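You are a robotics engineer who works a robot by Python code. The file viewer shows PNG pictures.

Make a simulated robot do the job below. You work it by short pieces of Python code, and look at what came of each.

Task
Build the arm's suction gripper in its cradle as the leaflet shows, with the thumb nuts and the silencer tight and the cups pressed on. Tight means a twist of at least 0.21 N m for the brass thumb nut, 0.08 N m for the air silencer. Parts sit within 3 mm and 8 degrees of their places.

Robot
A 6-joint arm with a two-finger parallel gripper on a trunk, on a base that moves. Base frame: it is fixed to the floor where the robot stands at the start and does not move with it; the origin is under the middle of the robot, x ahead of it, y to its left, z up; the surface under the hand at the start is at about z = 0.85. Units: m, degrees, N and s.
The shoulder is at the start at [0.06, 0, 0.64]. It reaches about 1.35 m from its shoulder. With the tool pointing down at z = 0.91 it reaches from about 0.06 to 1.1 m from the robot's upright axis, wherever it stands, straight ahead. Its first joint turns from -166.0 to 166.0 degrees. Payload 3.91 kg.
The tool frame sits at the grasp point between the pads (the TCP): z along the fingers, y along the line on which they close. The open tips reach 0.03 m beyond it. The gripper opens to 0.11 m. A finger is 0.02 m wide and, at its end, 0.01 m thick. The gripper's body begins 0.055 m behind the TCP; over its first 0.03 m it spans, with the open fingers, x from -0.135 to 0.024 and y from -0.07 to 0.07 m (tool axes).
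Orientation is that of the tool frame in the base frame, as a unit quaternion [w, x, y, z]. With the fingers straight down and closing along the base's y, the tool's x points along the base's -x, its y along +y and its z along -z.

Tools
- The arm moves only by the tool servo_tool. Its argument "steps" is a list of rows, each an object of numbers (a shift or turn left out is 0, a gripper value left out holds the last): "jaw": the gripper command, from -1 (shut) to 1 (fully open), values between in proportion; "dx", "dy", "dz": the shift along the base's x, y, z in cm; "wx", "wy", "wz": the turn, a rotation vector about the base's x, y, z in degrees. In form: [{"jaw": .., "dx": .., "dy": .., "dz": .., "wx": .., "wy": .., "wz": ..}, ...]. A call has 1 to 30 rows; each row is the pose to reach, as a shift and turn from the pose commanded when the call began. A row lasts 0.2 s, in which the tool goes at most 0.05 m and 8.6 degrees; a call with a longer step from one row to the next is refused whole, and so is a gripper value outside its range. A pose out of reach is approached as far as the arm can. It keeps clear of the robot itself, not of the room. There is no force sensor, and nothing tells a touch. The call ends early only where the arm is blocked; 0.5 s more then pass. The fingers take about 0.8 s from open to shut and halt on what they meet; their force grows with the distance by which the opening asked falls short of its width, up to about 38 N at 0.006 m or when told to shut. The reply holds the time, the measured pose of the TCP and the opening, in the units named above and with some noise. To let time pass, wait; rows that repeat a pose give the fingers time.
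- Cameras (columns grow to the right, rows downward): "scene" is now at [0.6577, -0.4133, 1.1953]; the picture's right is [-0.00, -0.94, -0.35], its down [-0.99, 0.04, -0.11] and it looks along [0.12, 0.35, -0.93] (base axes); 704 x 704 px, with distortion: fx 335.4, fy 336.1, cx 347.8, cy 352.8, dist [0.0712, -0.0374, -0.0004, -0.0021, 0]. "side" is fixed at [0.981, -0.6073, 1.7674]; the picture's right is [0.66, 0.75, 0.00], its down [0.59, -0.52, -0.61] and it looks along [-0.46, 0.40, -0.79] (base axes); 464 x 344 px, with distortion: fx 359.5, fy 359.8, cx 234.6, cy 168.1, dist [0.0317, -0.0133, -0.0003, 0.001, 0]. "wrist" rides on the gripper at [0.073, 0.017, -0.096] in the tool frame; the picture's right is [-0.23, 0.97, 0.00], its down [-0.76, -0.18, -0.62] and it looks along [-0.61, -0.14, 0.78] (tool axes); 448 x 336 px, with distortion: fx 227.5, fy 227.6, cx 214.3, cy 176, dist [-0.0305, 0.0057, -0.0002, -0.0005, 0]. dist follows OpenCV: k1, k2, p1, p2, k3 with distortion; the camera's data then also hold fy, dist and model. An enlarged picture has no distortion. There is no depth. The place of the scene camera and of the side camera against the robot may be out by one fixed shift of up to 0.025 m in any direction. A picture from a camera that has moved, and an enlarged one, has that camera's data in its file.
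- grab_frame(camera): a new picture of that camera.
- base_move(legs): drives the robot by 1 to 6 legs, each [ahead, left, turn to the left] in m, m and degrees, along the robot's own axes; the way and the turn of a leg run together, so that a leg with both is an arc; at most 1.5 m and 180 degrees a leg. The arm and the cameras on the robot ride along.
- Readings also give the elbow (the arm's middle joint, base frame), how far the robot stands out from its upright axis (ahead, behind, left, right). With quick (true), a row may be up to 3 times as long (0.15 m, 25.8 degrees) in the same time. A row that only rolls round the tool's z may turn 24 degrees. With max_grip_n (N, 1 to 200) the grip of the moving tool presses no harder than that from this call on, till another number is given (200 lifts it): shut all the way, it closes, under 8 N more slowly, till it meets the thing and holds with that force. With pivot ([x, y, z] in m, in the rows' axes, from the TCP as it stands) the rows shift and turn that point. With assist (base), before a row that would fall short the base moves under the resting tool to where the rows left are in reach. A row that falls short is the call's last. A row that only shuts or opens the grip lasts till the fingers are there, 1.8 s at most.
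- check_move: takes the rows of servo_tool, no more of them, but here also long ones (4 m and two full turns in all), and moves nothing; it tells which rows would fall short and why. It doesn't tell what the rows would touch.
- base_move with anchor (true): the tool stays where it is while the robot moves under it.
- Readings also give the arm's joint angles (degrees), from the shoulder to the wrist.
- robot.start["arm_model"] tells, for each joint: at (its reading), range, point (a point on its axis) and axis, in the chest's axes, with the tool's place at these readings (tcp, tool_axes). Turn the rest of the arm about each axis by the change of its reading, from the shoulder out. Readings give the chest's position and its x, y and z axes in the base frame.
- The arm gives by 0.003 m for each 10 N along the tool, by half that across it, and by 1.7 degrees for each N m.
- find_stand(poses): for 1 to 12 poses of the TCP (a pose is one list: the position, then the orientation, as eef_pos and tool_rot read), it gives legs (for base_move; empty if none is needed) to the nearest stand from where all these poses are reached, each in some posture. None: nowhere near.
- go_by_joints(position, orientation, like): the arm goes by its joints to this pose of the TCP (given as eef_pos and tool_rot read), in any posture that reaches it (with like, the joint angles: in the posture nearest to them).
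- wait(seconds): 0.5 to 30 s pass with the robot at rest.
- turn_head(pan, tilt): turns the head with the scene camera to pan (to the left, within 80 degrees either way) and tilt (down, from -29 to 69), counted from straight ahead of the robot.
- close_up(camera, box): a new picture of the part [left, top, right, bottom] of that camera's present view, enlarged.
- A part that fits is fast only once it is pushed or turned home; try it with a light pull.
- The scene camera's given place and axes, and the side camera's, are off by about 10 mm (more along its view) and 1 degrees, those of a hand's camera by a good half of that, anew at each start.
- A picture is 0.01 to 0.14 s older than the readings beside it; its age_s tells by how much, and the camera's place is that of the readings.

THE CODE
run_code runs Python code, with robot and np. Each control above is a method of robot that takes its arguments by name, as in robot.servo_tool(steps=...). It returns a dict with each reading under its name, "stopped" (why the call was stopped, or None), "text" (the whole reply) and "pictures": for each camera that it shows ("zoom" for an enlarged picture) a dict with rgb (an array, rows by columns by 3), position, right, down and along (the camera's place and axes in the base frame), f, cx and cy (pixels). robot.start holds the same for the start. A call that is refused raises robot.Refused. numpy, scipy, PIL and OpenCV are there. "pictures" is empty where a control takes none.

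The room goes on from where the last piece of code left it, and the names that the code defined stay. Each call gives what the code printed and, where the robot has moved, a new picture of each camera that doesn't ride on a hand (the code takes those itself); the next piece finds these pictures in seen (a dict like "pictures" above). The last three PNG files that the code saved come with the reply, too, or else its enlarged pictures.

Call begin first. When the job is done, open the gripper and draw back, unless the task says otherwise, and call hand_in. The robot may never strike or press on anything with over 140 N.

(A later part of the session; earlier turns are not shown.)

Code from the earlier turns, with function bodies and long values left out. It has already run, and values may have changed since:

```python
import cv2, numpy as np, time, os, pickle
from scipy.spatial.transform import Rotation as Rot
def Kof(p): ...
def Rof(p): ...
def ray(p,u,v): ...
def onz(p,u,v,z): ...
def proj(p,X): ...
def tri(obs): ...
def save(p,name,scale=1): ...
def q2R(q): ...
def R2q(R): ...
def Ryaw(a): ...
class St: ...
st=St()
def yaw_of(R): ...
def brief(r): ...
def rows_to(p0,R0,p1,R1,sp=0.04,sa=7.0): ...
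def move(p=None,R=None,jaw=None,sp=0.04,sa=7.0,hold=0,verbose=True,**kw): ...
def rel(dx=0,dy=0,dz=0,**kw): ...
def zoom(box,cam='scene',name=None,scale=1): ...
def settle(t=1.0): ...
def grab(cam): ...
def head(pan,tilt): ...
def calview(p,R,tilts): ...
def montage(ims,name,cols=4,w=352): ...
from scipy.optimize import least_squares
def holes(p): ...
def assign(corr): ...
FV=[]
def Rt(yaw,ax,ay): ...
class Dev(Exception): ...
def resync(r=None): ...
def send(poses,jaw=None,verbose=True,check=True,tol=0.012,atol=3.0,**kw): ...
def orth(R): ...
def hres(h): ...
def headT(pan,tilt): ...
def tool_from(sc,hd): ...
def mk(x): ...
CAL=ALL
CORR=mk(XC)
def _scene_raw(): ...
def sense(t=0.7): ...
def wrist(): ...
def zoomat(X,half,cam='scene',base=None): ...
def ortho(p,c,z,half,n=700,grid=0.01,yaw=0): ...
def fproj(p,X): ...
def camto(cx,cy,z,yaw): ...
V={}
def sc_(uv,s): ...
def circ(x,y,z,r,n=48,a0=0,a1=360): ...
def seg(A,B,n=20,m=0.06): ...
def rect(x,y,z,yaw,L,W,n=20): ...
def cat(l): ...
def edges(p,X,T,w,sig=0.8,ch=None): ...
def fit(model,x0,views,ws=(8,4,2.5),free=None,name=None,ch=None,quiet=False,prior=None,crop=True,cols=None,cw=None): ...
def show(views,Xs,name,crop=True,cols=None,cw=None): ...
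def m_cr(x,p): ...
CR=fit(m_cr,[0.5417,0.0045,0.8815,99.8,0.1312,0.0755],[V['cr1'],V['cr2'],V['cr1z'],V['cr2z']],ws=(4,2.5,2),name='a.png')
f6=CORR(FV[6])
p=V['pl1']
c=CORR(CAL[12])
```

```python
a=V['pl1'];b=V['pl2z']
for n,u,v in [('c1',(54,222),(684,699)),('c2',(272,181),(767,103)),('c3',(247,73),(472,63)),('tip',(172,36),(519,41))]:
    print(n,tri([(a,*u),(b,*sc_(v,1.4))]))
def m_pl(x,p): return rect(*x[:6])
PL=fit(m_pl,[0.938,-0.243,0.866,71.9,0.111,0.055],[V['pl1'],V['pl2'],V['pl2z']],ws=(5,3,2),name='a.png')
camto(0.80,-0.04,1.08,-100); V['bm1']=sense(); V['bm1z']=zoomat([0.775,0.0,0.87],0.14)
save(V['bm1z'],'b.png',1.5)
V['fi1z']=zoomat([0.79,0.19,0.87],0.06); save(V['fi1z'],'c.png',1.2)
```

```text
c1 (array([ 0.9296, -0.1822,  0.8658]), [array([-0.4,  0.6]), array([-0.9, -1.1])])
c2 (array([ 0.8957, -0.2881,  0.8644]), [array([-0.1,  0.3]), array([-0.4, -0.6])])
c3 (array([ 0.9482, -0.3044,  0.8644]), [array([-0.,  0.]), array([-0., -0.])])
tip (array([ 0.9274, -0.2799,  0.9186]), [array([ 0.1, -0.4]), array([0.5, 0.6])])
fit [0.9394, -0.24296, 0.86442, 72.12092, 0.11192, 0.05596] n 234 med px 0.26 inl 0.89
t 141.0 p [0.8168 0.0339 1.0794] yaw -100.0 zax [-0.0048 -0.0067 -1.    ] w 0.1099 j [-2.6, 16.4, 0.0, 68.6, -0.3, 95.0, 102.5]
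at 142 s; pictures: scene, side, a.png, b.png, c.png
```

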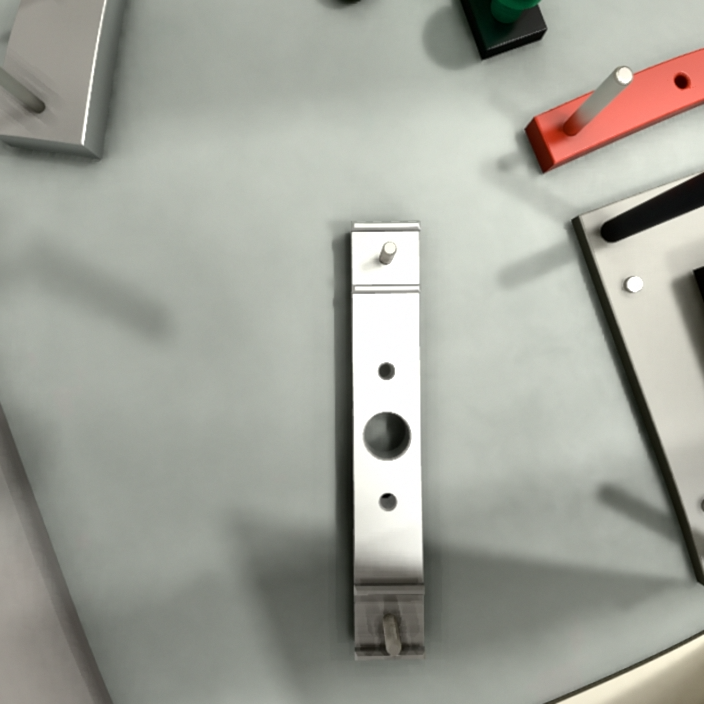

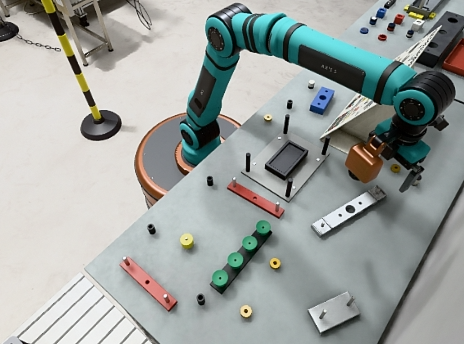

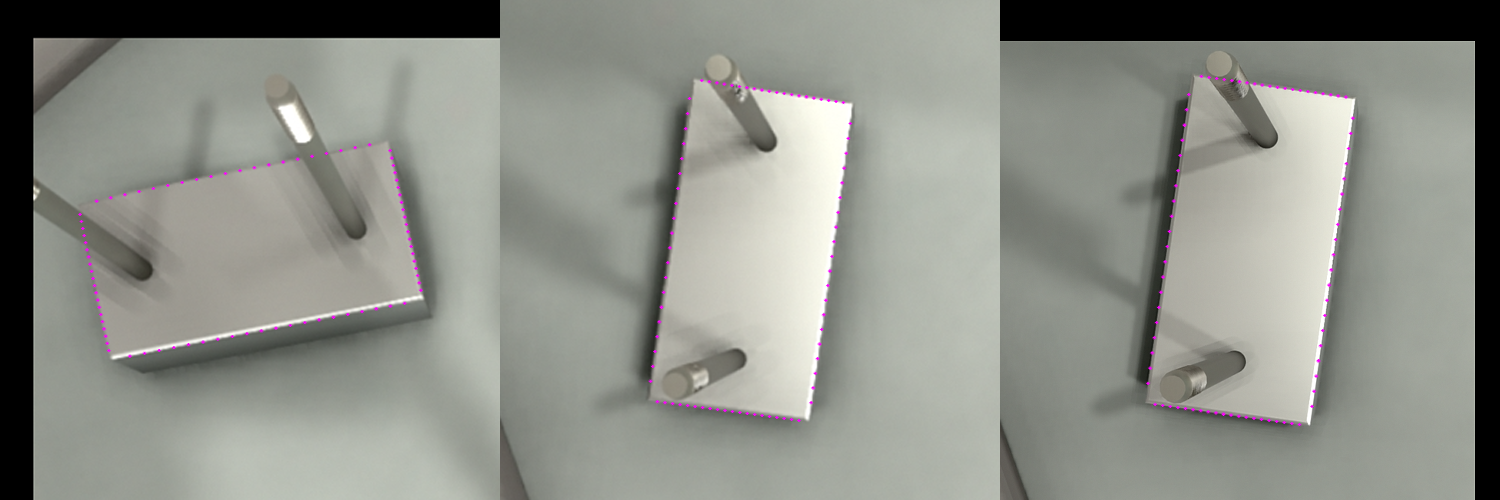

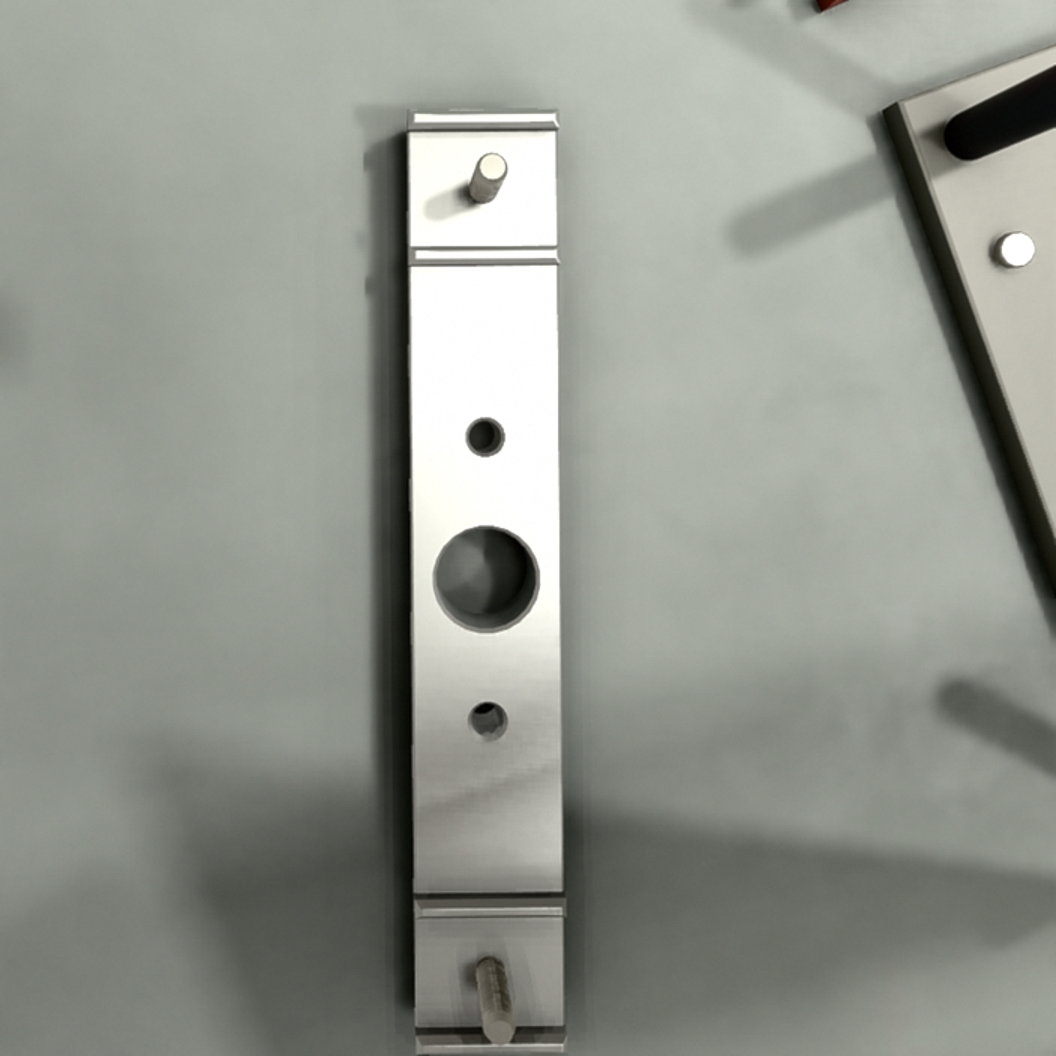

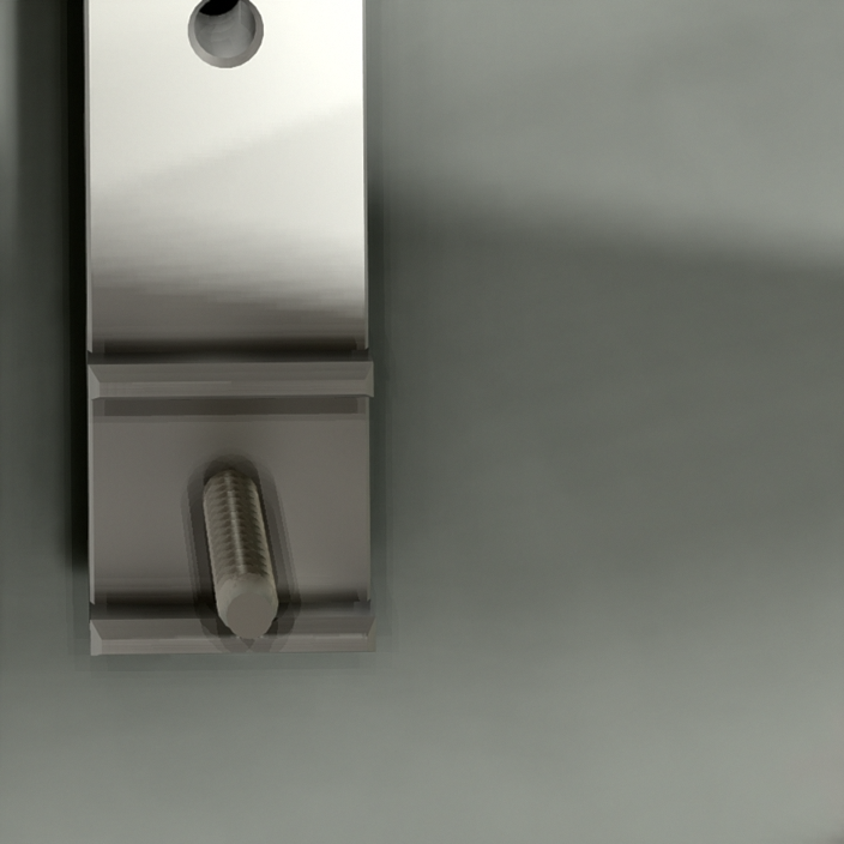

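```python
V['bm1w']=wrist()
head(0,27); V['fi1']=sense(); save(V['fi1'],'a.png',1.4)
V['fi1z']=zoomat([0.78,0.19,0.87],0.07)
move([0.88,-0.05,1.06],Ryaw(-70)); V['fi2']=sense(); save(V['fi2'],'b.png',1.4)
V['fi2z']=zoomat([0.78,0.19,0.87],0.07)
montage([V['fi1z'],V['fi2z']],'c.png',2,704)
```

```text
t 145.9 p [ 0.8814 -0.0492  1.0597] yaw -69.9 zax [-0.0023 -0.0033 -1.    ] w 0.1099 j [3.4, 23.4, 0.0, 60.4, -0.1, 96.0, 66.3]
at 147 s; pictures: scene, side, a.png, b.png, c.png
```

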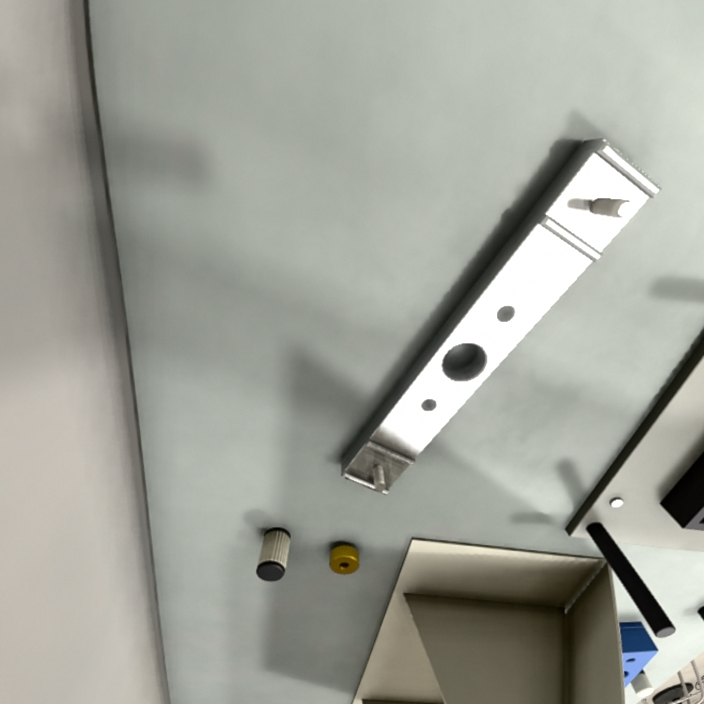

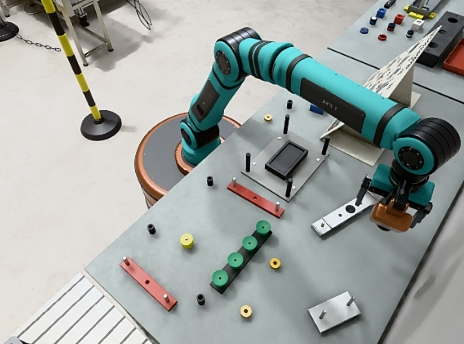

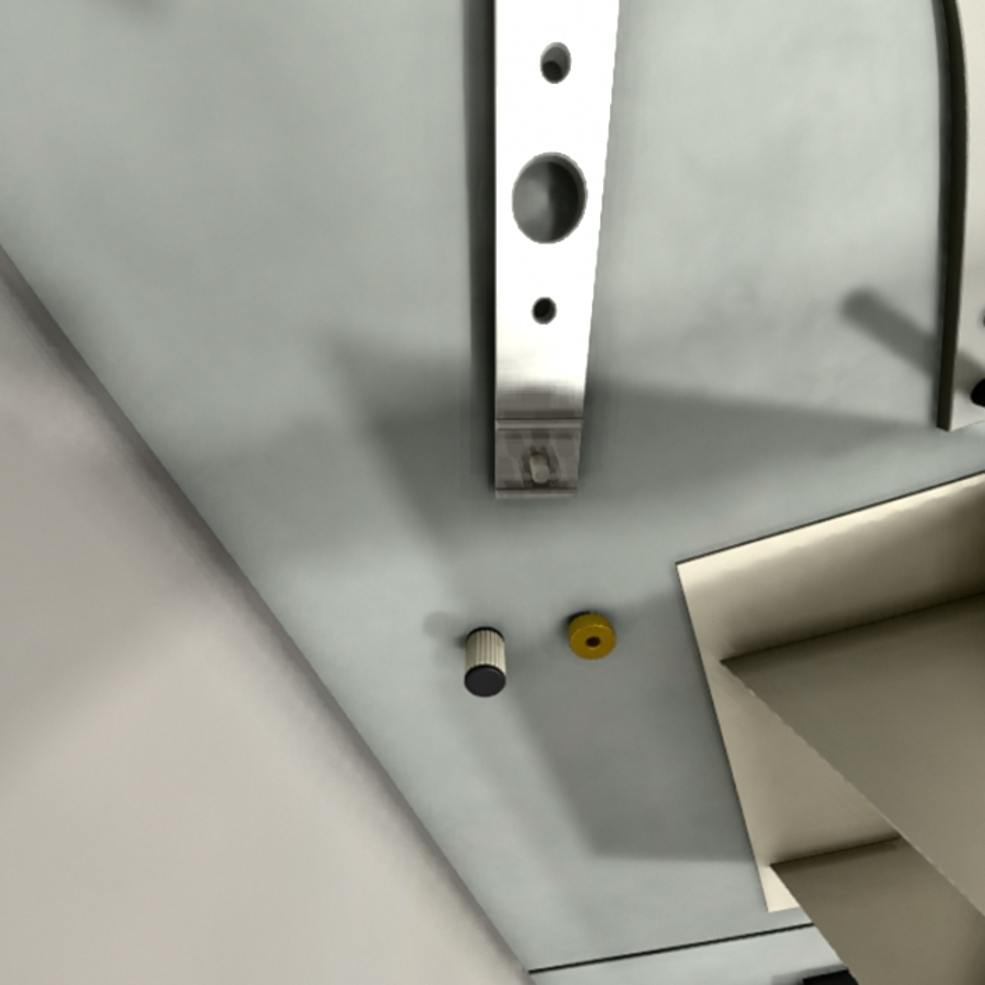

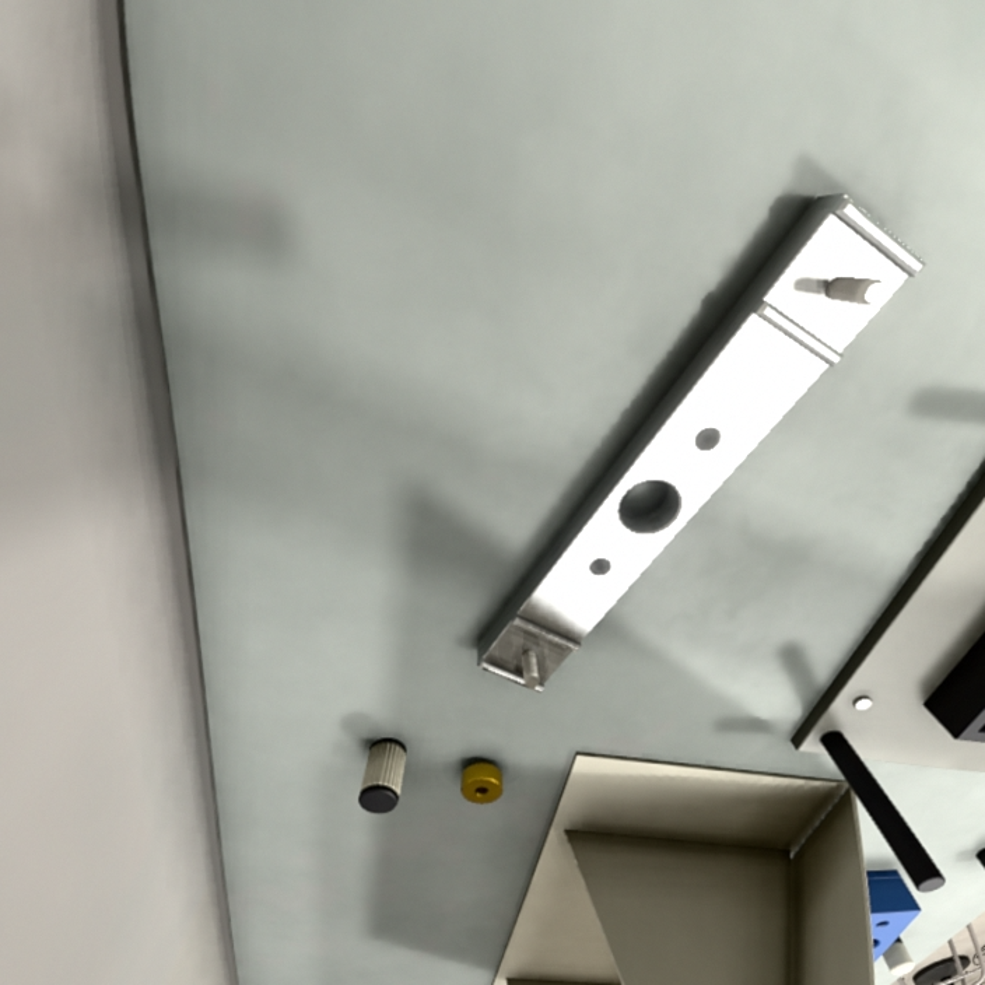

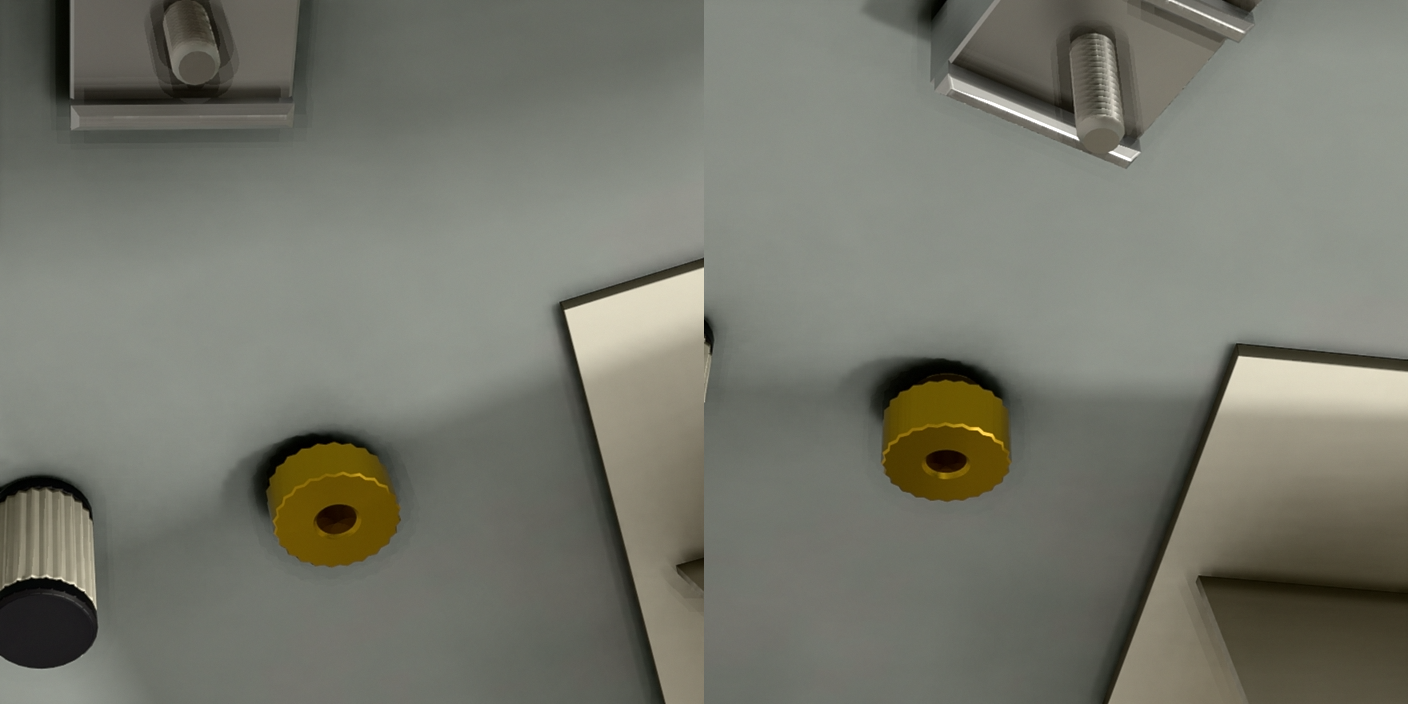

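```python
a=V['fi1'];b=V['fi2']
print('filter top',tri([(a,*sc_((484,681),1.4)),(b,*sc_((378,799),1.4))]))
print('nut top',tri([(V['fi1z'],336,520),(V['fi2z'],946-704,462)]))
print('stand corner',tri([(V['fi1z'],565,309),(V['fi2z'],1239-704,357)]))
print('stand rib',tri([(a,*sc_((721,661),1.4)),(b,*sc_((566,830),1.4))]))
print('stud tip',tri([(V['fi1z'],196,67),(V['fi2z'],1100-704,137)]))
print('hole c',tri([(a,*sc_((549,197),1.4)),(b,*sc_((650,506),1.4)),(V['bm1'],387,436)]))
print('hole 1',tri([(a,*sc_((555,62),1.4)),(b,*sc_((708,439),1.4)),(V['bm1'],386.5,371)]))
print('hole 2',tri([(a,*sc_((544,310),1.4)),(b,*sc_((600,567),1.4)),(V['bm1'],388,502)]))
move([0.86,-0.12,1.12],Ryaw(-10)); head(65,0); V['lf1']=dict(sense()); save(V['lf1'],'a.png',1.4)
move([0.66,-0.2,1.15],Ryaw(10));  V['lf2']=dict(sense()); save(V['lf2'],'b.png',1.4)
print(st.T[0],st.last['eef_pos'])
```

```text
filter top (array([0.852 , 0.2393, 0.8819]), [array([ 0.1, -0.1]), array([-0.1,  0.1])])
nut top (array([0.7858, 0.2383, 0.8651]), [array([ 0.4, -0.6]), array([-0.6,  0.5])])
stand corner (array([0.7333, 0.1989, 0.8539]), [array([ 0.1, -0.1]), array([-0.1,  0. ])])
stand rib (array([0.7061, 0.2775, 0.8538]), [array([ 0.2, -0.3]), array([-0.3,  0.2])])
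stud tip (array([0.8041, 0.1151, 0.8852]), [array([ 0.7, -0.9]), array([-1.1,  0.5])])
hole c (array([0.7876, 0.0116, 0.866 ]), [array([0.1, 0.7]), array([0. , 0.6]), array([-0.4, -1. ])])
hole 1 (array([ 0.7814, -0.0255,  0.8662]), [array([ 0.5, -0.1]), array([-0.1,  0.1]), array([-0.3, -0.2])])
hole 2 (array([0.7937, 0.0495, 0.8662]), [array([0.2, 0.4]), array([0.2, 0.1]), array([-0.4, -0.3])])
t 148.8 p [ 0.8605 -0.1188  1.122 ] yaw -9.9 zax [ 0.0018 -0.0022 -1.    ] w 0.1099 j [8.5, 23.5, 0.0, 53.7, -0.1, 102.5, 1.4] 
t 153.0 p [ 0.6583 -0.2021  1.1499] yaw 10.1 zax [ 0.0062 -0.0015 -1.    ] w 0.1099 j [18.6, 4.5, 0.0, 76.6, 0.0, 98.4, -28.7] 
[ 0.6584 -0.2011  1.1507] [0.6587, -0.2014, 1.151]
at 154 s; pictures: scene, side, a.png, b.png
```

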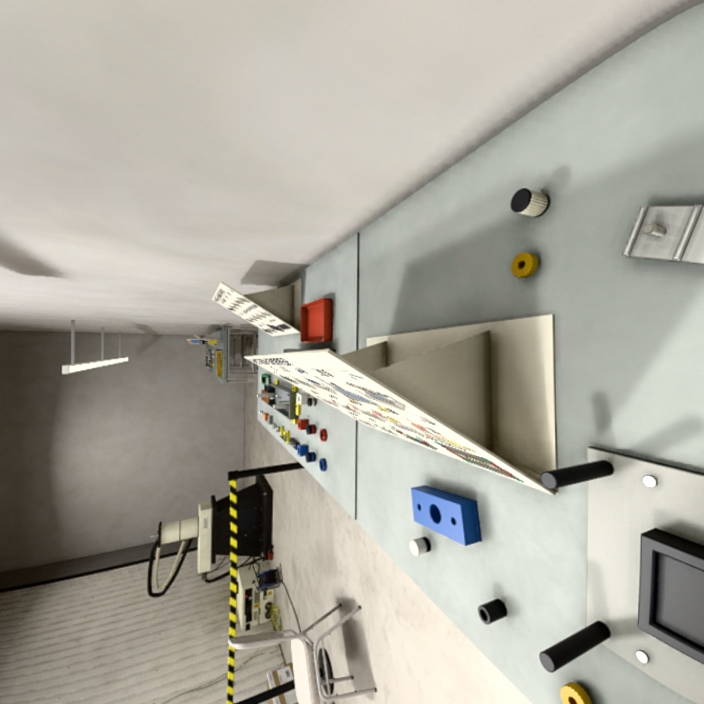

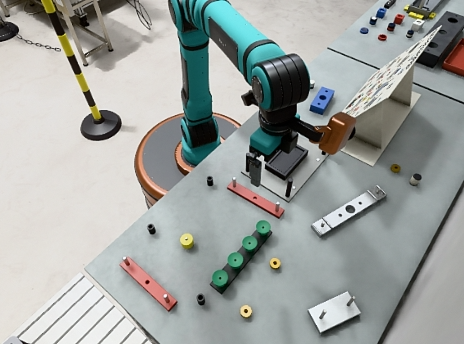

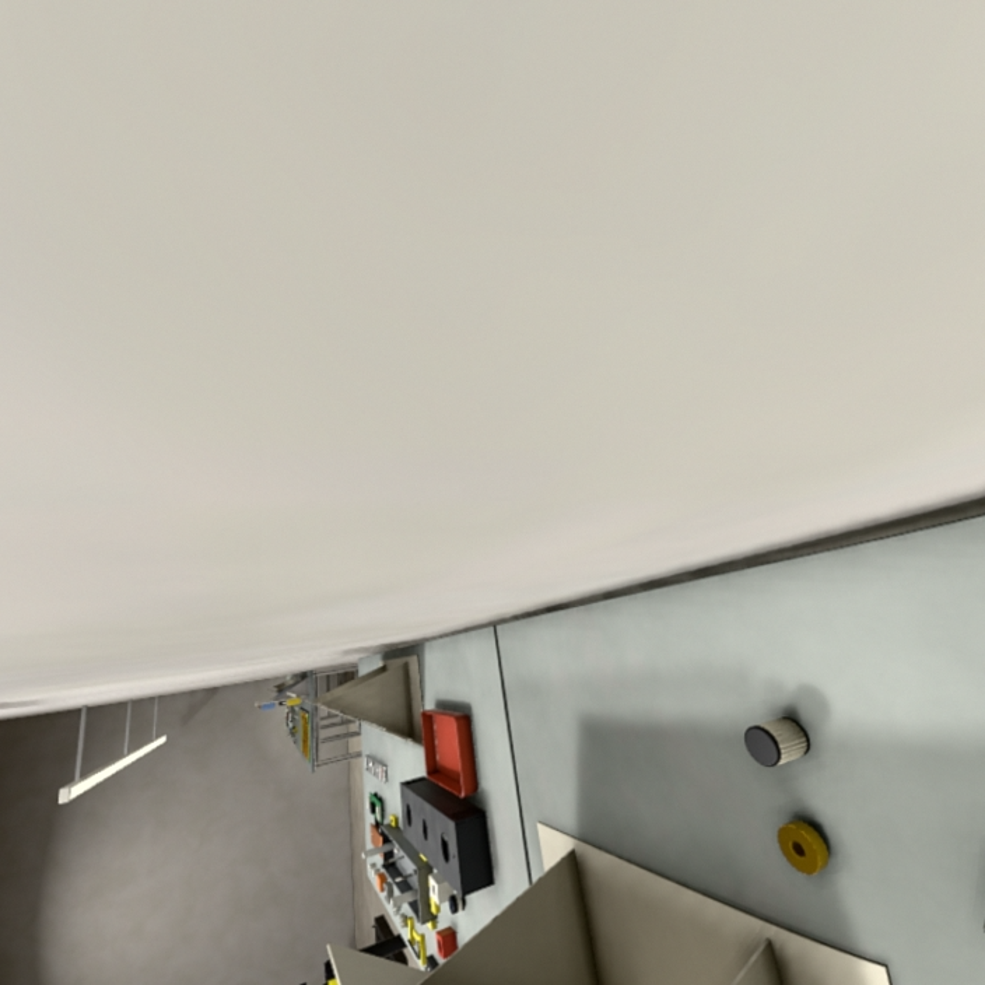

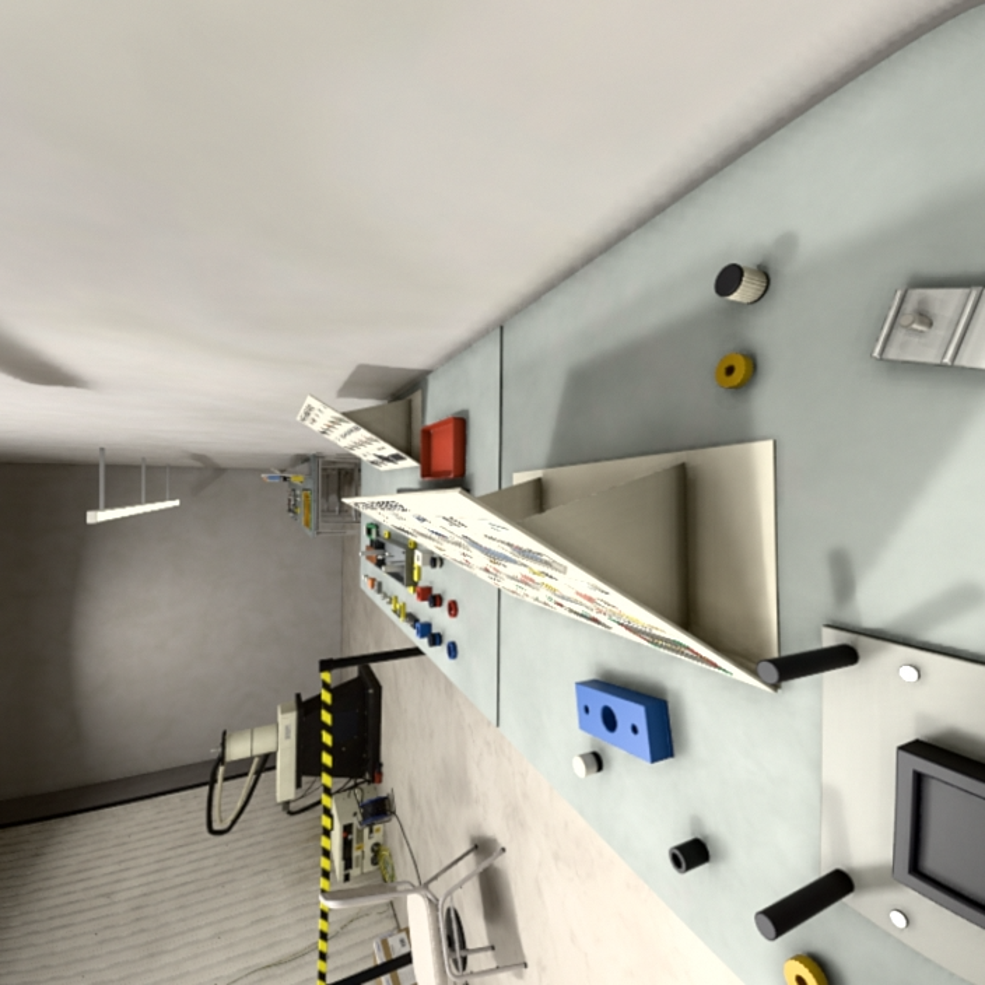

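```python
CC=np.array([CR[0],CR[1],0]); CY=CR[3]
EU=np.array([np.cos(np.radians(CY-90)),np.sin(np.radians(CY-90)),0]); EV=np.array([-EU[1],EU[0],0])
def uv_(X): X=np.array(X)-CC; return np.array([X@EU,X@EV,X[2]])
def W(u,v,z): return CC+EU*u+EV*v+np.array([0,0,z])
p=V['lf2']
for n,a in [('back near',(775,440)),('front near',(778,688)),('back far',(514,473))]:
    print(n,uv_(onz(p,*sc_(a,1.4),0.854)))
def onv(p,u,v,vv):
    r=ray(p,u,v); o=p['position']; return o+r*(vv-uv_(o)[1])/(r@EV)
print('top near',uv_(onv(p,*sc_((466,489),1.4),0.157)))
X,e=tri([(p,*sc_((343,500),1.4)),(V['lf1'],*sc_((327,945),1.4))]); print('top far',uv_(X),e)
print('wall',uv_([1.0712,-0.3429,0.85]),uv_([0.955,0.3074,0.85]))
for n,X in [('filter',[0.852,0.2393,0.882]),('nut',[0.7858,0.2383,0.865]),('beam',[0.7876,0.0116,0.866]),('plate',PL[:3])]: print(n,uv_(X))
for n,a,z in [('blue',(609,718),0.877),('sil',(585,765),0.875),('spacer',(681,859),0.875),('nut',(803,972),0.865)]:
    X=onz(p,*sc_(a,1.4),z); print(n,X,uv_(X))
sd=seen['side']
head(0,0)
print(robot.start['arm_model'])
```

```text
back near [0.2221 0.1563 0.854 ]
front near [0.0342 0.1523 0.854 ]
back far [0.2098 0.5733 0.854 ]
top near [0.1821 0.157  1.1104]
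top far [0.167  0.579  1.1139] [array([-0.5, -0.1]), array([ 0.7, -0.1])]
wall [ 0.4615 -0.4341  0.85  ] [0.4594 0.2265 0.85  ]
filter [0.3462 0.1772 0.882 ]
nut [0.2808 0.1877 0.865 ]
beam [ 0.2434 -0.0359  0.866 ]
plate [ 0.3489 -0.3129  0.8644]
blue [0.4309 0.3067 0.877 ] [-0.0569  0.3164  0.877 ]
sil [0.3527 0.3368 0.875 ] [-0.1287  0.3596  0.875 ]
spacer [0.3676 0.2016 0.875 ] [-0.1374  0.2238  0.875 ]
nut [0.3708 0.1002 0.865 ] [-0.1518  0.1234  0.865 ]
{'at': [44.15, 8.34, 0.0, 68.26, 0.04, 103.29, -44.14], 'range': [[-164.0, 164.0], [-84.0, 118.0], [0.0, 0.0], [2.0, 147.0], [-164.0, 164.0], [-115.0, 115.0], [-172.0, 172.0]], 'point': [[-0.0014, 0.0009, -0.1493], [-0.0018, 0.0012, 0.0007], [0.0161, -0.0164, 0.1767], [0.091, -0.0894, 0.581], [0.2052, -0.2005, 0.6671], [0.4647, -0.4524, 0.7546], [0.465, -0.4526, 0.6846]], 'axis': [[0.0029, -0.0019, -1.0], [0.6965, 0.7175, 0.0007], [0.0, 0.0, 0.0], [0.6965, 0.7175, 0.0007], [0.6973, -0.6771, 0.2351], [0.6964, 0.7176, 0.0013], [0.0047, -0.0028, -1.0]], 'slides': [False, False, False, False, False, False, False], 'tcp': [0.4657, -0.453, 0.5496], 'tool_axes': [[-1.0, 0.0, -0.0047], [0.0, 1.0, -0.0028], [0.0047, -0.0028, -1.0]]}
at 155 s; pictures: scene, side
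```

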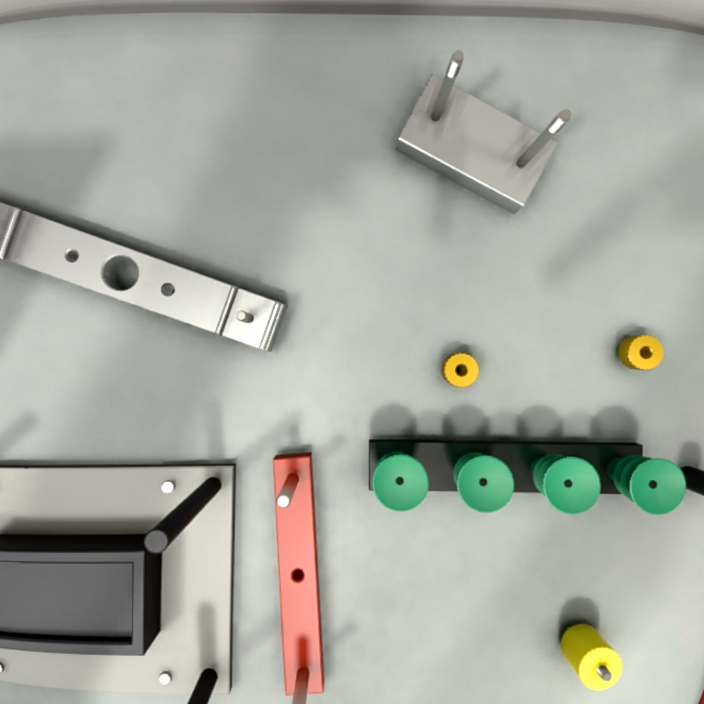

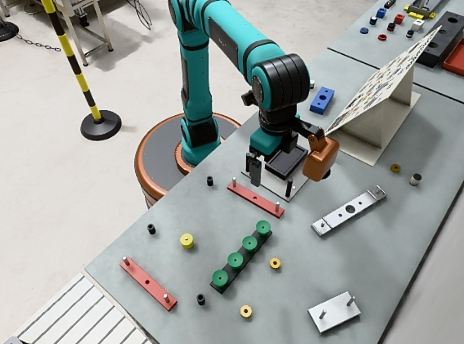

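```python
AM=robot.start['arm_model']; JI=[0,1,3,4,5,6]
AX=np.array(AM['axis'])[JI]; AX/=np.linalg.norm(AX,axis=1)[:,None]; AP=np.array(AM['point'])[JI]; AT=np.array(AM['at'])[JI]; RG=np.array(AM['range'])[JI]
CH0=np.array(robot.start['chest position']); CHR=orth(np.array(robot.start['chest axes']).T)
def fk(q,base=(0,0,0)):
    Rb=Rot.from_euler('z',base[2],degrees=True).as_matrix()
    R=Rb@CHR; t=Rb@CH0+[base[0],base[1],0]; pts=[]
    for a,p,d in zip(AX,AP,q-AT):
        pts.append(R@p+t); Rj=Rot.from_rotvec(a*np.radians(d)).as_matrix(); t=t+R@(p-Rj@p); R=R@Rj
    return R@np.array(AM['tcp'])+t,orth(R@np.array(AM['tool_axes']).T),pts
def ik(p,R,q0,base=(0,0,0)):
    Rm=R.as_matrix()
    def f(q):
        a,b,_=fk(q,base); return np.r_[(a-p)*10,Rot.from_matrix(b@Rm.T).as_rotvec()]
    return least_squares(f,q0,x_scale=10,xtol=1e-6,ftol=1e-8).x
def box_pts(x0,x1,y0,y1,z0,z1,s=0.012):
    g=[np.linspace(a,b,max(2,int(np.ceil((b-a)/s))+1)) for a,b in((x0,x1),(y0,y1),(z0,z1))]
    P=np.stack(np.meshgrid(*g,indexing='ij'),-1).reshape(-1,3)
    m=np.any((P==P.min(0))|(P==P.max(0)),axis=1); return P[m]
def hand_pts(w,tilt=0,pan=0):
    hb=box_pts(-0.052,0.004,-0.055,0.055,-0.018,0.078)
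    Rp=Rot.from_euler('x',-pan,degrees=True).as_matrix(); Ry=Rot.from_euler('y',tilt,degrees=True).as_matrix()
    return {'head':np.array([-0.085,0,-0.13])+hb@(Rp@Ry).T,'body':np.r_[box_pts(-0.028,0.028,-0.072,0.072,-0.115,-0.055),box_pts(-0.1,0.045,-0.045,0.045,-0.16,-0.11)],
      'wcam':box_pts(0.04,0.11,-0.005,0.045,-0.14,-0.085),
      'fing':np.r_[box_pts(-0.01,0.01,w/2,w/2+0.01,0.012,0.03,0.005),box_pts(-0.01,0.01,-w/2-0.01,-w/2,0.012,0.03,0.005),box_pts(-0.012,0.012,w/2,w/2+0.017,-0.055,0.012,0.006),box_pts(-0.012,0.012,-w/2-0.017,-w/2,-0.055,0.012,0.006)]}
def d_seg2(P,A,B):
    A=np.array(A);B=np.array(B);t=np.clip((P-A)@(B-A)/((B-A)@(B-A)),0,1); return np.linalg.norm(P-A-t[:,None]*(B-A),axis=1)
def d_leaf(X):
    X=X-CC; u=X@EU; v=X@EV; P=np.stack([u,X[:,2]],1); T=[(0.030,0.85),(0.183,1.115),(0.20,0.856)]
    d=np.min([d_seg2(P,T[i],T[(i+1)%3]) for i in range(3)],0)
    ins=np.all([((T[(i+1)%3][0]-T[i][0])*(P[:,1]-T[i][1])-(T[(i+1)%3][1]-T[i][1])*(P[:,0]-T[i][0]))<0 for i in range(3)],0)
    d=np.where(ins,0,d); d=np.minimum(d,d_seg2(P,(0.03,0.854),(0.223,0.854))); dv=np.maximum(0,np.maximum(0.151-v,v-0.58))
    return np.hypot(d,dv)
def d_cyl(X,c,r,z1,z0=0.85):
    dr=np.maximum(0,np.hypot(X[:,0]-c[0],X[:,1]-c[1])-r); return np.hypot(dr,np.maximum(0,np.maximum(X[:,2]-z1,z0-X[:,2])))
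OBST={'leaf':d_leaf,'wall':lambda X:0.46-(X-CC)@EU,'table':lambda X:np.hypot(np.maximum(0,X[:,2]-0.851),np.maximum(0,-0.2-(X-CC)@EU))}
for i,(a,b) in enumerate([(1,1),(1,-1),(-1,1),(-1,-1)]):
    OBST['post%d'%i]=lambda X,c=W(0.0745*a,0.1045*b,0):d_cyl(X,c,0.007,0.938)
BASE=[0,0,0]
def curq(): return np.array(st.last['joint angles'])[JI]
def clear(p,R,w=0.11,tilt=None,pan=0,q0=None,base=None,skip=(),arm=True):
    base=BASE if base is None else base
    tilt=st.last['head pan, tilt'][1] if tilt is None else tilt
    p=np.array(p,float); parts={k:(p+R.apply(v),0) for k,v in hand_pts(w,tilt,pan).items()}; q=None
    if arm:
        q=ik(p,R,curq() if q0 is None else q0,base); _,_,J=fk(q,base); t=np.linspace(0,1,25)[:,None]
        parts['fore']=(J[3]+(J[4]-J[3])*(t*1.3-0.3),0.048); parts['wrist']=(J[4][None],0.072); parts['upper']=(J[1]+(J[2]-J[1])*t,0.07)
    out=[]
    for k,(X,r) in parts.items():
        for n,f in OBST.items():
            if n in skip or (k,n) in skip: continue
            out.append((round(float(f(X).min()-r),4),k,n))
    return sorted(out)[:4],q
a,b,_=fk(curq()); print(a,st.T[0])
print(uv_([0.6331,-0.0846,0.9375]))
for n,X in [('nut',[0.7858,0.2383,0.884]),('filter',[0.852,0.2393,0.895])]:
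  for base in [(0,0,0),(0.1,-0.3,0)]:
    for yw in [-80,-125,-170,-35]:
      for tl in [0,20]:
        R=Rot.from_rotvec(EU*tl,degrees=True)*Ryaw(yw)
        c,q=clear(X,R,0.04,0,q0=np.array([-15,15,85,0,80,-yw+15]),base=base,skip=[('fing','table')]); print(n,base,yw,tl,c[:2],np.round(q))
```

```text
[ 0.6547 -0.1995  1.1537] [ 0.6584 -0.2011  1.1507]
[ 0.0746 -0.104   0.9375]
nut (0, 0, 0) -80 0 [(-0.046, 'fore', 'leaf'), (0.0142, 'body', 'leaf')] [-18.  18.  88.   0.  75.  98.]
nut (0, 0, 0) -80 20 [(-0.0097, 'fore', 'leaf'), (0.0137, 'body', 'leaf')] [-13.  17.  90.  21.  73.  87.]
nut (0, 0, 0) -125 0 [(-0.046, 'fore', 'leaf'), (0.0, 'body', 'leaf')] [-18.  18.  88.   0.  75. 143.]
nut (0, 0, 0) -125 20 [(-0.0097, 'fore', 'leaf'), (0.0, 'head', 'leaf')] [-13.  17.  90.  21.  73. 132.]
nut (0, 0, 0) -170 0 [(-0.046, 'fore', 'leaf'), (0.0, 'body', 'leaf')] [-18.  18.  88.   0.  75. 188.]
nut (0, 0, 0) -170 20 [(-0.0096, 'fore', 'leaf'), (0.0, 'body', 'leaf')] [-13.  17.  90.  21.  73. 177.]
nut (0, 0, 0) -35 0 [(-0.0461, 'fore', 'leaf'), (0.0069, 'wcam', 'leaf')] [-18.  18.  88.   0.  75.  53.]
nut (0, 0, 0) -35 20 [(-0.0097, 'fore', 'leaf'), (0.0082, 'wcam', 'leaf')] [-13.  17.  90.  21.  73.  42.]
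nut (0.1, -0.3, 0) -80 0 [(-0.0293, 'fore', 'leaf'), (0.0142, 'body', 'leaf')] [-41.  24.  79.   0.  77. 121.]
nut (0.1, -0.3, 0) -80 20 [(0.0137, 'body', 'leaf'), (0.0251, 'fore', 'leaf')] [-36.  21.  85.  20.  67. 110.]
nut (0.1, -0.3, 0) -125 0 [(-0.0292, 'fore', 'leaf'), (0.0, 'body', 'leaf')] [-41.  24.  79.   0.  77. 166.]
nut (0.1, -0.3, 0) -125 20 [(0.0, 'head', 'leaf'), (0.016, 'body', 'leaf')] [-36.  21.  85.  20.  67. 155.]
nut (0.1, -0.3, 0) -170 0 [(-0.0292, 'fore', 'leaf'), (0.0, 'body', 'leaf')] [-41.  24.  79.   0.  77. 211.]
nut (0.1, -0.3, 0) -170 20 [(0.0, 'body', 'leaf'), (0.0, 'head', 'leaf')] [-36.  21.  85.  20.  67. 200.]
nut (0.1, -0.3, 0) -35 0 [(-0.0293, 'fore', 'leaf'), (0.0069, 'wcam', 'leaf')] [-41.  24.  79.   0.  77.  76.]
nut (0.1, -0.3, 0) -35 20 [(0.0082, 'wcam', 'leaf'), (0.0186, 'body', 'leaf')] [-36.  21.  85.  20.  67.  65.]
filter (0, 0, 0) -80 0 [(-0.0298, 'fore', 'leaf'), (0.0417, 'wrist', 'wall')] [-17.  24.  78.   0.  79.  97.]
filter (0, 0, 0) -80 20 [(0.0024, 'fore', 'leaf'), (0.0417, 'wrist', 'wall')] [-12.  24.  79.  21.  77.  87.]
filter (0, 0, 0) -125 0 [(-0.0298, 'fore', 'leaf'), (0.0042, 'wcam', 'wall')] [-17.  24.  78.   0.  79. 142.]
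filter (0, 0, 0) -125 20 [(0.0024, 'fore', 'leaf'), (0.0042, 'wcam', 'wall')] [-12.  24.  79.  21.  77. 132.]
filter (0, 0, 0) -170 0 [(-0.0298, 'fore', 'leaf'), (0.0037, 'wcam', 'wall')] [-17.  24.  78.   0.  79. 187.]
filter (0, 0, 0) -170 20 [(0.0025, 'fore', 'leaf'), (0.0037, 'wcam', 'wall')] [-12.  24.  79.  21.  77. 177.]
filter (0, 0, 0) -35 0 [(-0.0298, 'fore', 'leaf'), (-0.022, 'head', 'wall')] [-17.  24.  78.   0.  79.  52.]
filter (0, 0, 0) -35 20 [(-0.022, 'head', 'wall'), (0.0024, 'fore', 'leaf')] [-12.  23.  79.  21.  77.  42.]
filter (0.1, -0.3, 0) -80 0 [(0.0061, 'fore', 'leaf'), (0.0211, 'upper', 'table')] [-38.  29.  69.   0.  82. 118.]
filter (0.1, -0.3, 0) -80 20 [(0.0316, 'upper', 'table'), (0.0417, 'wrist', 'wall')] [-34.  26.  76.  19.  71. 109.]
filter (0.1, -0.3, 0) -125 0 [(0.0042, 'wcam', 'wall'), (0.0061, 'fore', 'leaf')] [-38.  29.  69.   0.  82. 163.]
filter (0.1, -0.3, 0) -125 20 [(0.0042, 'wcam', 'wall'), (0.0316, 'upper', 'table')] [-34.  26.  76.  19.  71. 154.]
filter (0.1, -0.3, 0) -170 0 [(0.0037, 'wcam', 'wall'), (0.0061, 'fore', 'leaf')] [-38.  29.  69.   0.  82. 208.]
filter (0.1, -0.3, 0) -170 20 [(0.0037, 'wcam', 'wall'), (0.0149, 'head', 'leaf')] [-34.  26.  76.  19.  71. 199.]
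filter (0.1, -0.3, 0) -35 0 [(-0.022, 'head', 'wall'), (0.0061, 'fore', 'leaf')] [-38.  29.  69.   0.  82.  73.]
filter (0.1, -0.3, 0) -35 20 [(-0.022, 'head', 'wall'), (0.0112, 'body', 'wall')] [-34.  26.  76.  19.  71.  64.]
at 155 s; pictures: none, as the robot has not moved
```

```python
def tool2w(P,T=None):
    T=T or st.T; return T[0]+np.atleast_2d(P)@T[1].T
tip=cat([seg([-0.01,-0.01,0.03],[-0.01,0.01,0.03],9,0),seg([0.01,-0.01,0.03],[0.01,0.01,0.03],9,0),seg([-0.01,0,0.0],[-0.01,0,0.03],13,0),seg([0.01,0,0.0],[0.01,0,0.03],13,0)])[0]
vs=[CORR(FV[0]),CORR(FV[2]),CORR(FV[1])]
show(vs,[tool2w(tip,v['T']) for v in vs],'a.png',cols=3)
def terr(p,R):
    ep=np.array(p)-st.T[0]; er=R*Rot.from_matrix(st.T[1]).inv(); return ep,er
def true_str():
    R=Rot.from_matrix(st.T[1]); return 'true p %s yaw %.2f zax %s w %.4f'%(np.round(st.T[0],5).tolist(),yaw_of(R),np.round(st.T[1][:2,2],4).tolist(),st.last['width'])
def offs():
    return st.p-st.T[0], st.R*Rot.from_matrix(st.T[1]).inv()
def go(p,R=None,n=3,tol=0.00025,atol=0.15,sp=0.04,jaw=None,axes=(1,1,1),verbose=True,**kw):
    """closed-loop move to the true pose"""
    p=np.array(p,float); R=st.Rt if R is None else R; st.Rt=R; st.pt=p
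    dp,dR=st.off
    move(p+dp,dR*R,jaw=jaw,sp=sp,verbose=False,**kw); sense()
    for i in range(n):
        ep,er=terr(p,R); ep=ep*np.array(axes)
        if np.linalg.norm(ep)<tol and np.degrees(er.magnitude())<atol: break
        move(st.p+ep,er*st.R,verbose=False,**kw); sense()
    st.off=offs()
    if verbose:
        ep,er=terr(p,R); print(true_str(),'err mm',np.round(ep*1000,2),np.round(er.as_rotvec(degrees=True),2),'it',i if n else 0)
sense(); st.off=offs(); print(st.off[0],st.off[1].as_rotvec(degrees=True))
Rp=Ryaw(PL[3]-180)
for z in (0.95,0.888): print(clear([PL[0],PL[1],z],Rp,0.08,27,skip=[('fing','table')]))
move([0.8,-0.24,1.05],Rp,jaw=0.45); head(0,27)
t0=time.time(); go([PL[0],PL[1],0.96],Rp,n=4); print(time.time()-t0)
save(wrist(),'w.png',2)
```

```text
[ 0.0014  0.0013 -0.0007] [ 0.0885  0.441  -0.1429]
([(0.0199, 'wcam', 'wall'), (0.0338, 'upper', 'table'), (0.0343, 'body', 'wall'), (0.039, 'wrist', 'wall')], array([15.4601, 33.5156, 56.4888,  0.0043, 89.9954, 92.4208]))
([(0.0199, 'wcam', 'wall'), (0.0343, 'body', 'wall'), (0.035, 'upper', 'table'), (0.039, 'wrist', 'wall')], array([15.4603, 33.3101, 63.3059,  0.0043, 83.3839, 92.4207]))
t 160.1 p [ 0.8015 -0.2387  1.0505] yaw -108.0 zax [ 0.  0. -1.] w 0.08 j [17.9, 18.1, 0.0, 69.3, 0.0, 92.3, 90.0] 
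true p [0.93944, -0.24237, 0.96074] yaw -107.78 zax [0.0025, -0.006] w 0.0800 err mm [-0.04 -0.6  -0.74] [ 0.34  0.14 -0.1 ] it 3
14.49519395828247
at 169 s; pictures: scene, side, a.png, w.png
```

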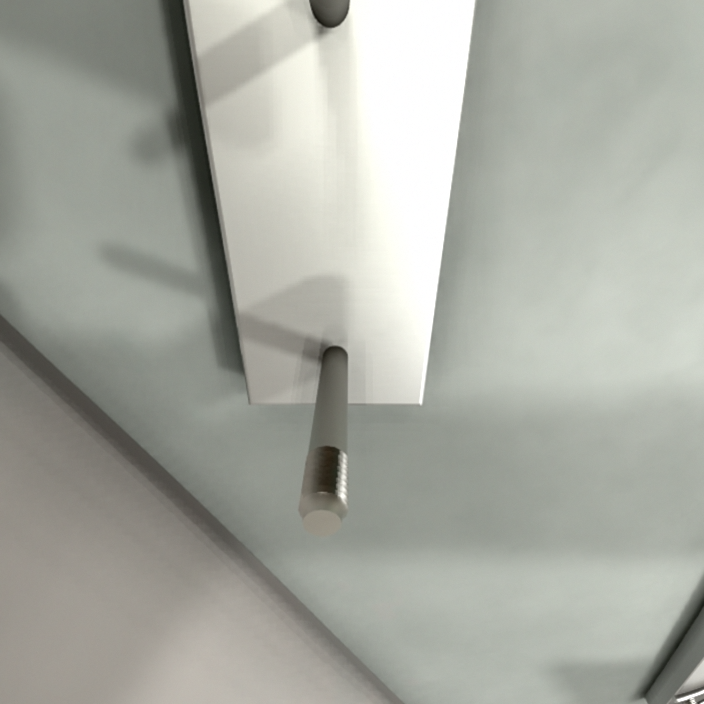

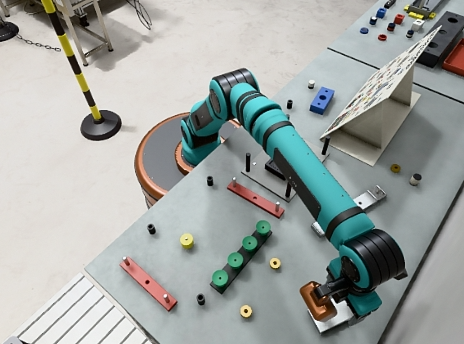

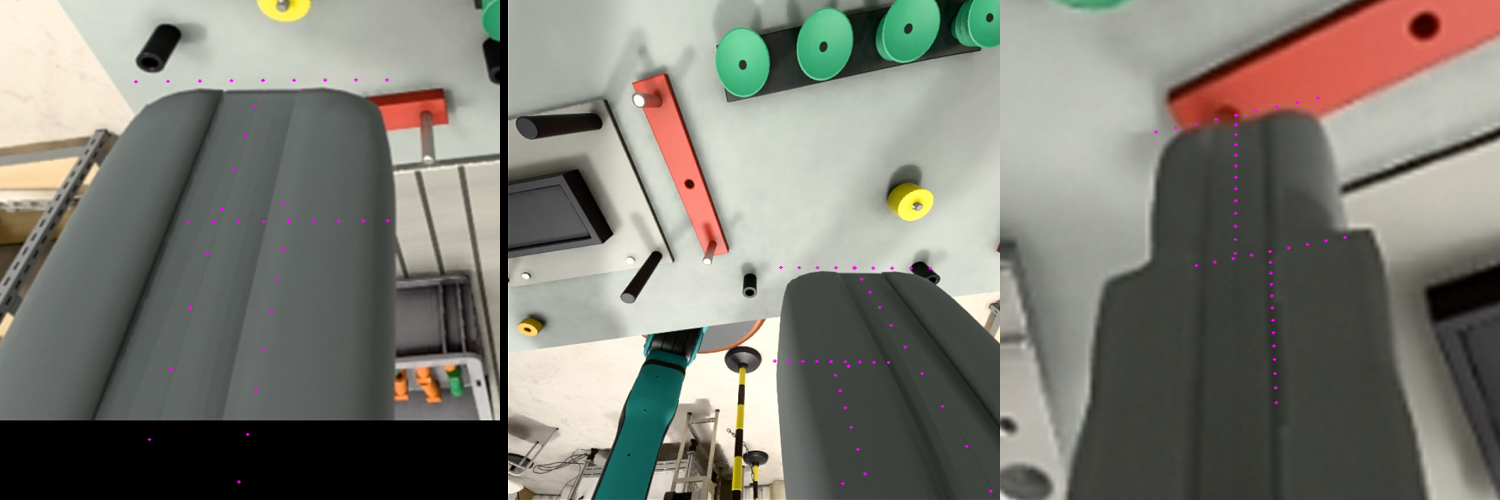

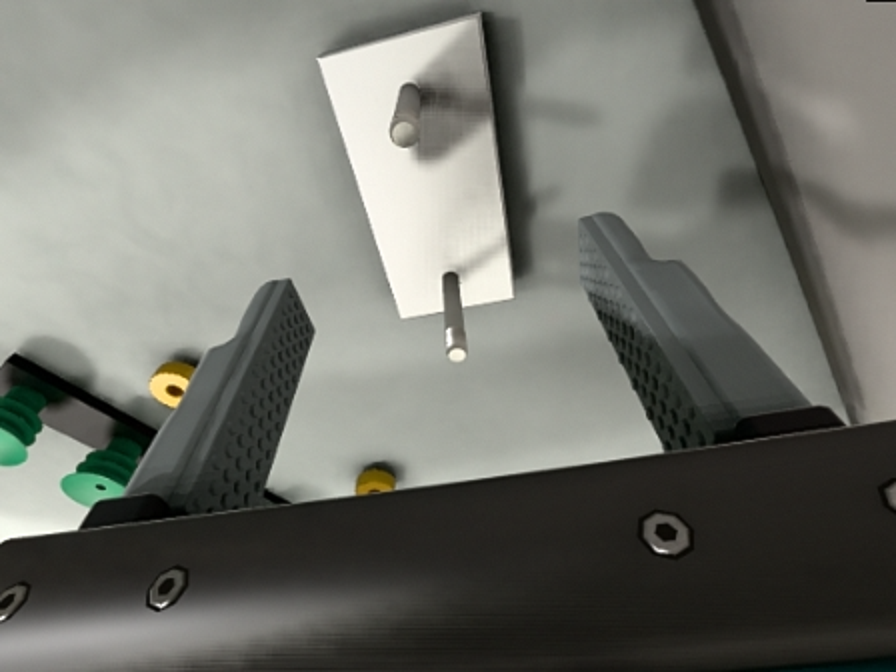

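```python
def quickT(r):
    return tool_from(r['pictures']['scene'],r['head pan, tilt'])
def rv(T): return (Rot.from_matrix(T[1])*st.Rt.inv()).as_rotvec(degrees=True)
p0=st.T[0].copy(); c0=st.p.copy()
for d in [(0,0,0),(0,0,0.0005),(0,0,0.0005),(0,0,0.0005),(0,0,-0.0005),(0,0,-0.0005),(0,0,-0.0005),(0,0.0005,0),(0,0.0005,0),(0,0.0005,0),(0,-0.0005,0),(0,-0.0005,0),(0,-0.0005,0),(0.0005,0,0),(0.0005,0,0),(-0.0005,0,0),(-0.0005,0,0)]:
    r=rel(*d,verbose=False,check=False); T1=quickT(r); sense(0.7)
    print(np.round((st.p-c0)*1000,2),'first',np.round((T1[0]-p0)*1000,2),'settled',np.round((st.T[0]-p0)*1000,2),np.round(rv(st.T),2),'read',np.round((np.array(st.last['eef_pos'])-p0)*1000,1),st.last['joint angles'],st.last['head pan, tilt'])
```

```text
Traceback (most recent call last):
  File "code29", line 7, in <module>
    r=rel(*d,verbose=False,check=False); T1=quickT(r); sense(0.7)
                                            ~~~~~~^^^
  File "code29", line 3, in quickT
    return tool_from(r['pictures']['scene'],r['head pan, tilt'])
                     ~~~~~~~~~~~~~^^^^^^^^^
KeyError: 'scene'
at 169 s; pictures: scene, side
```

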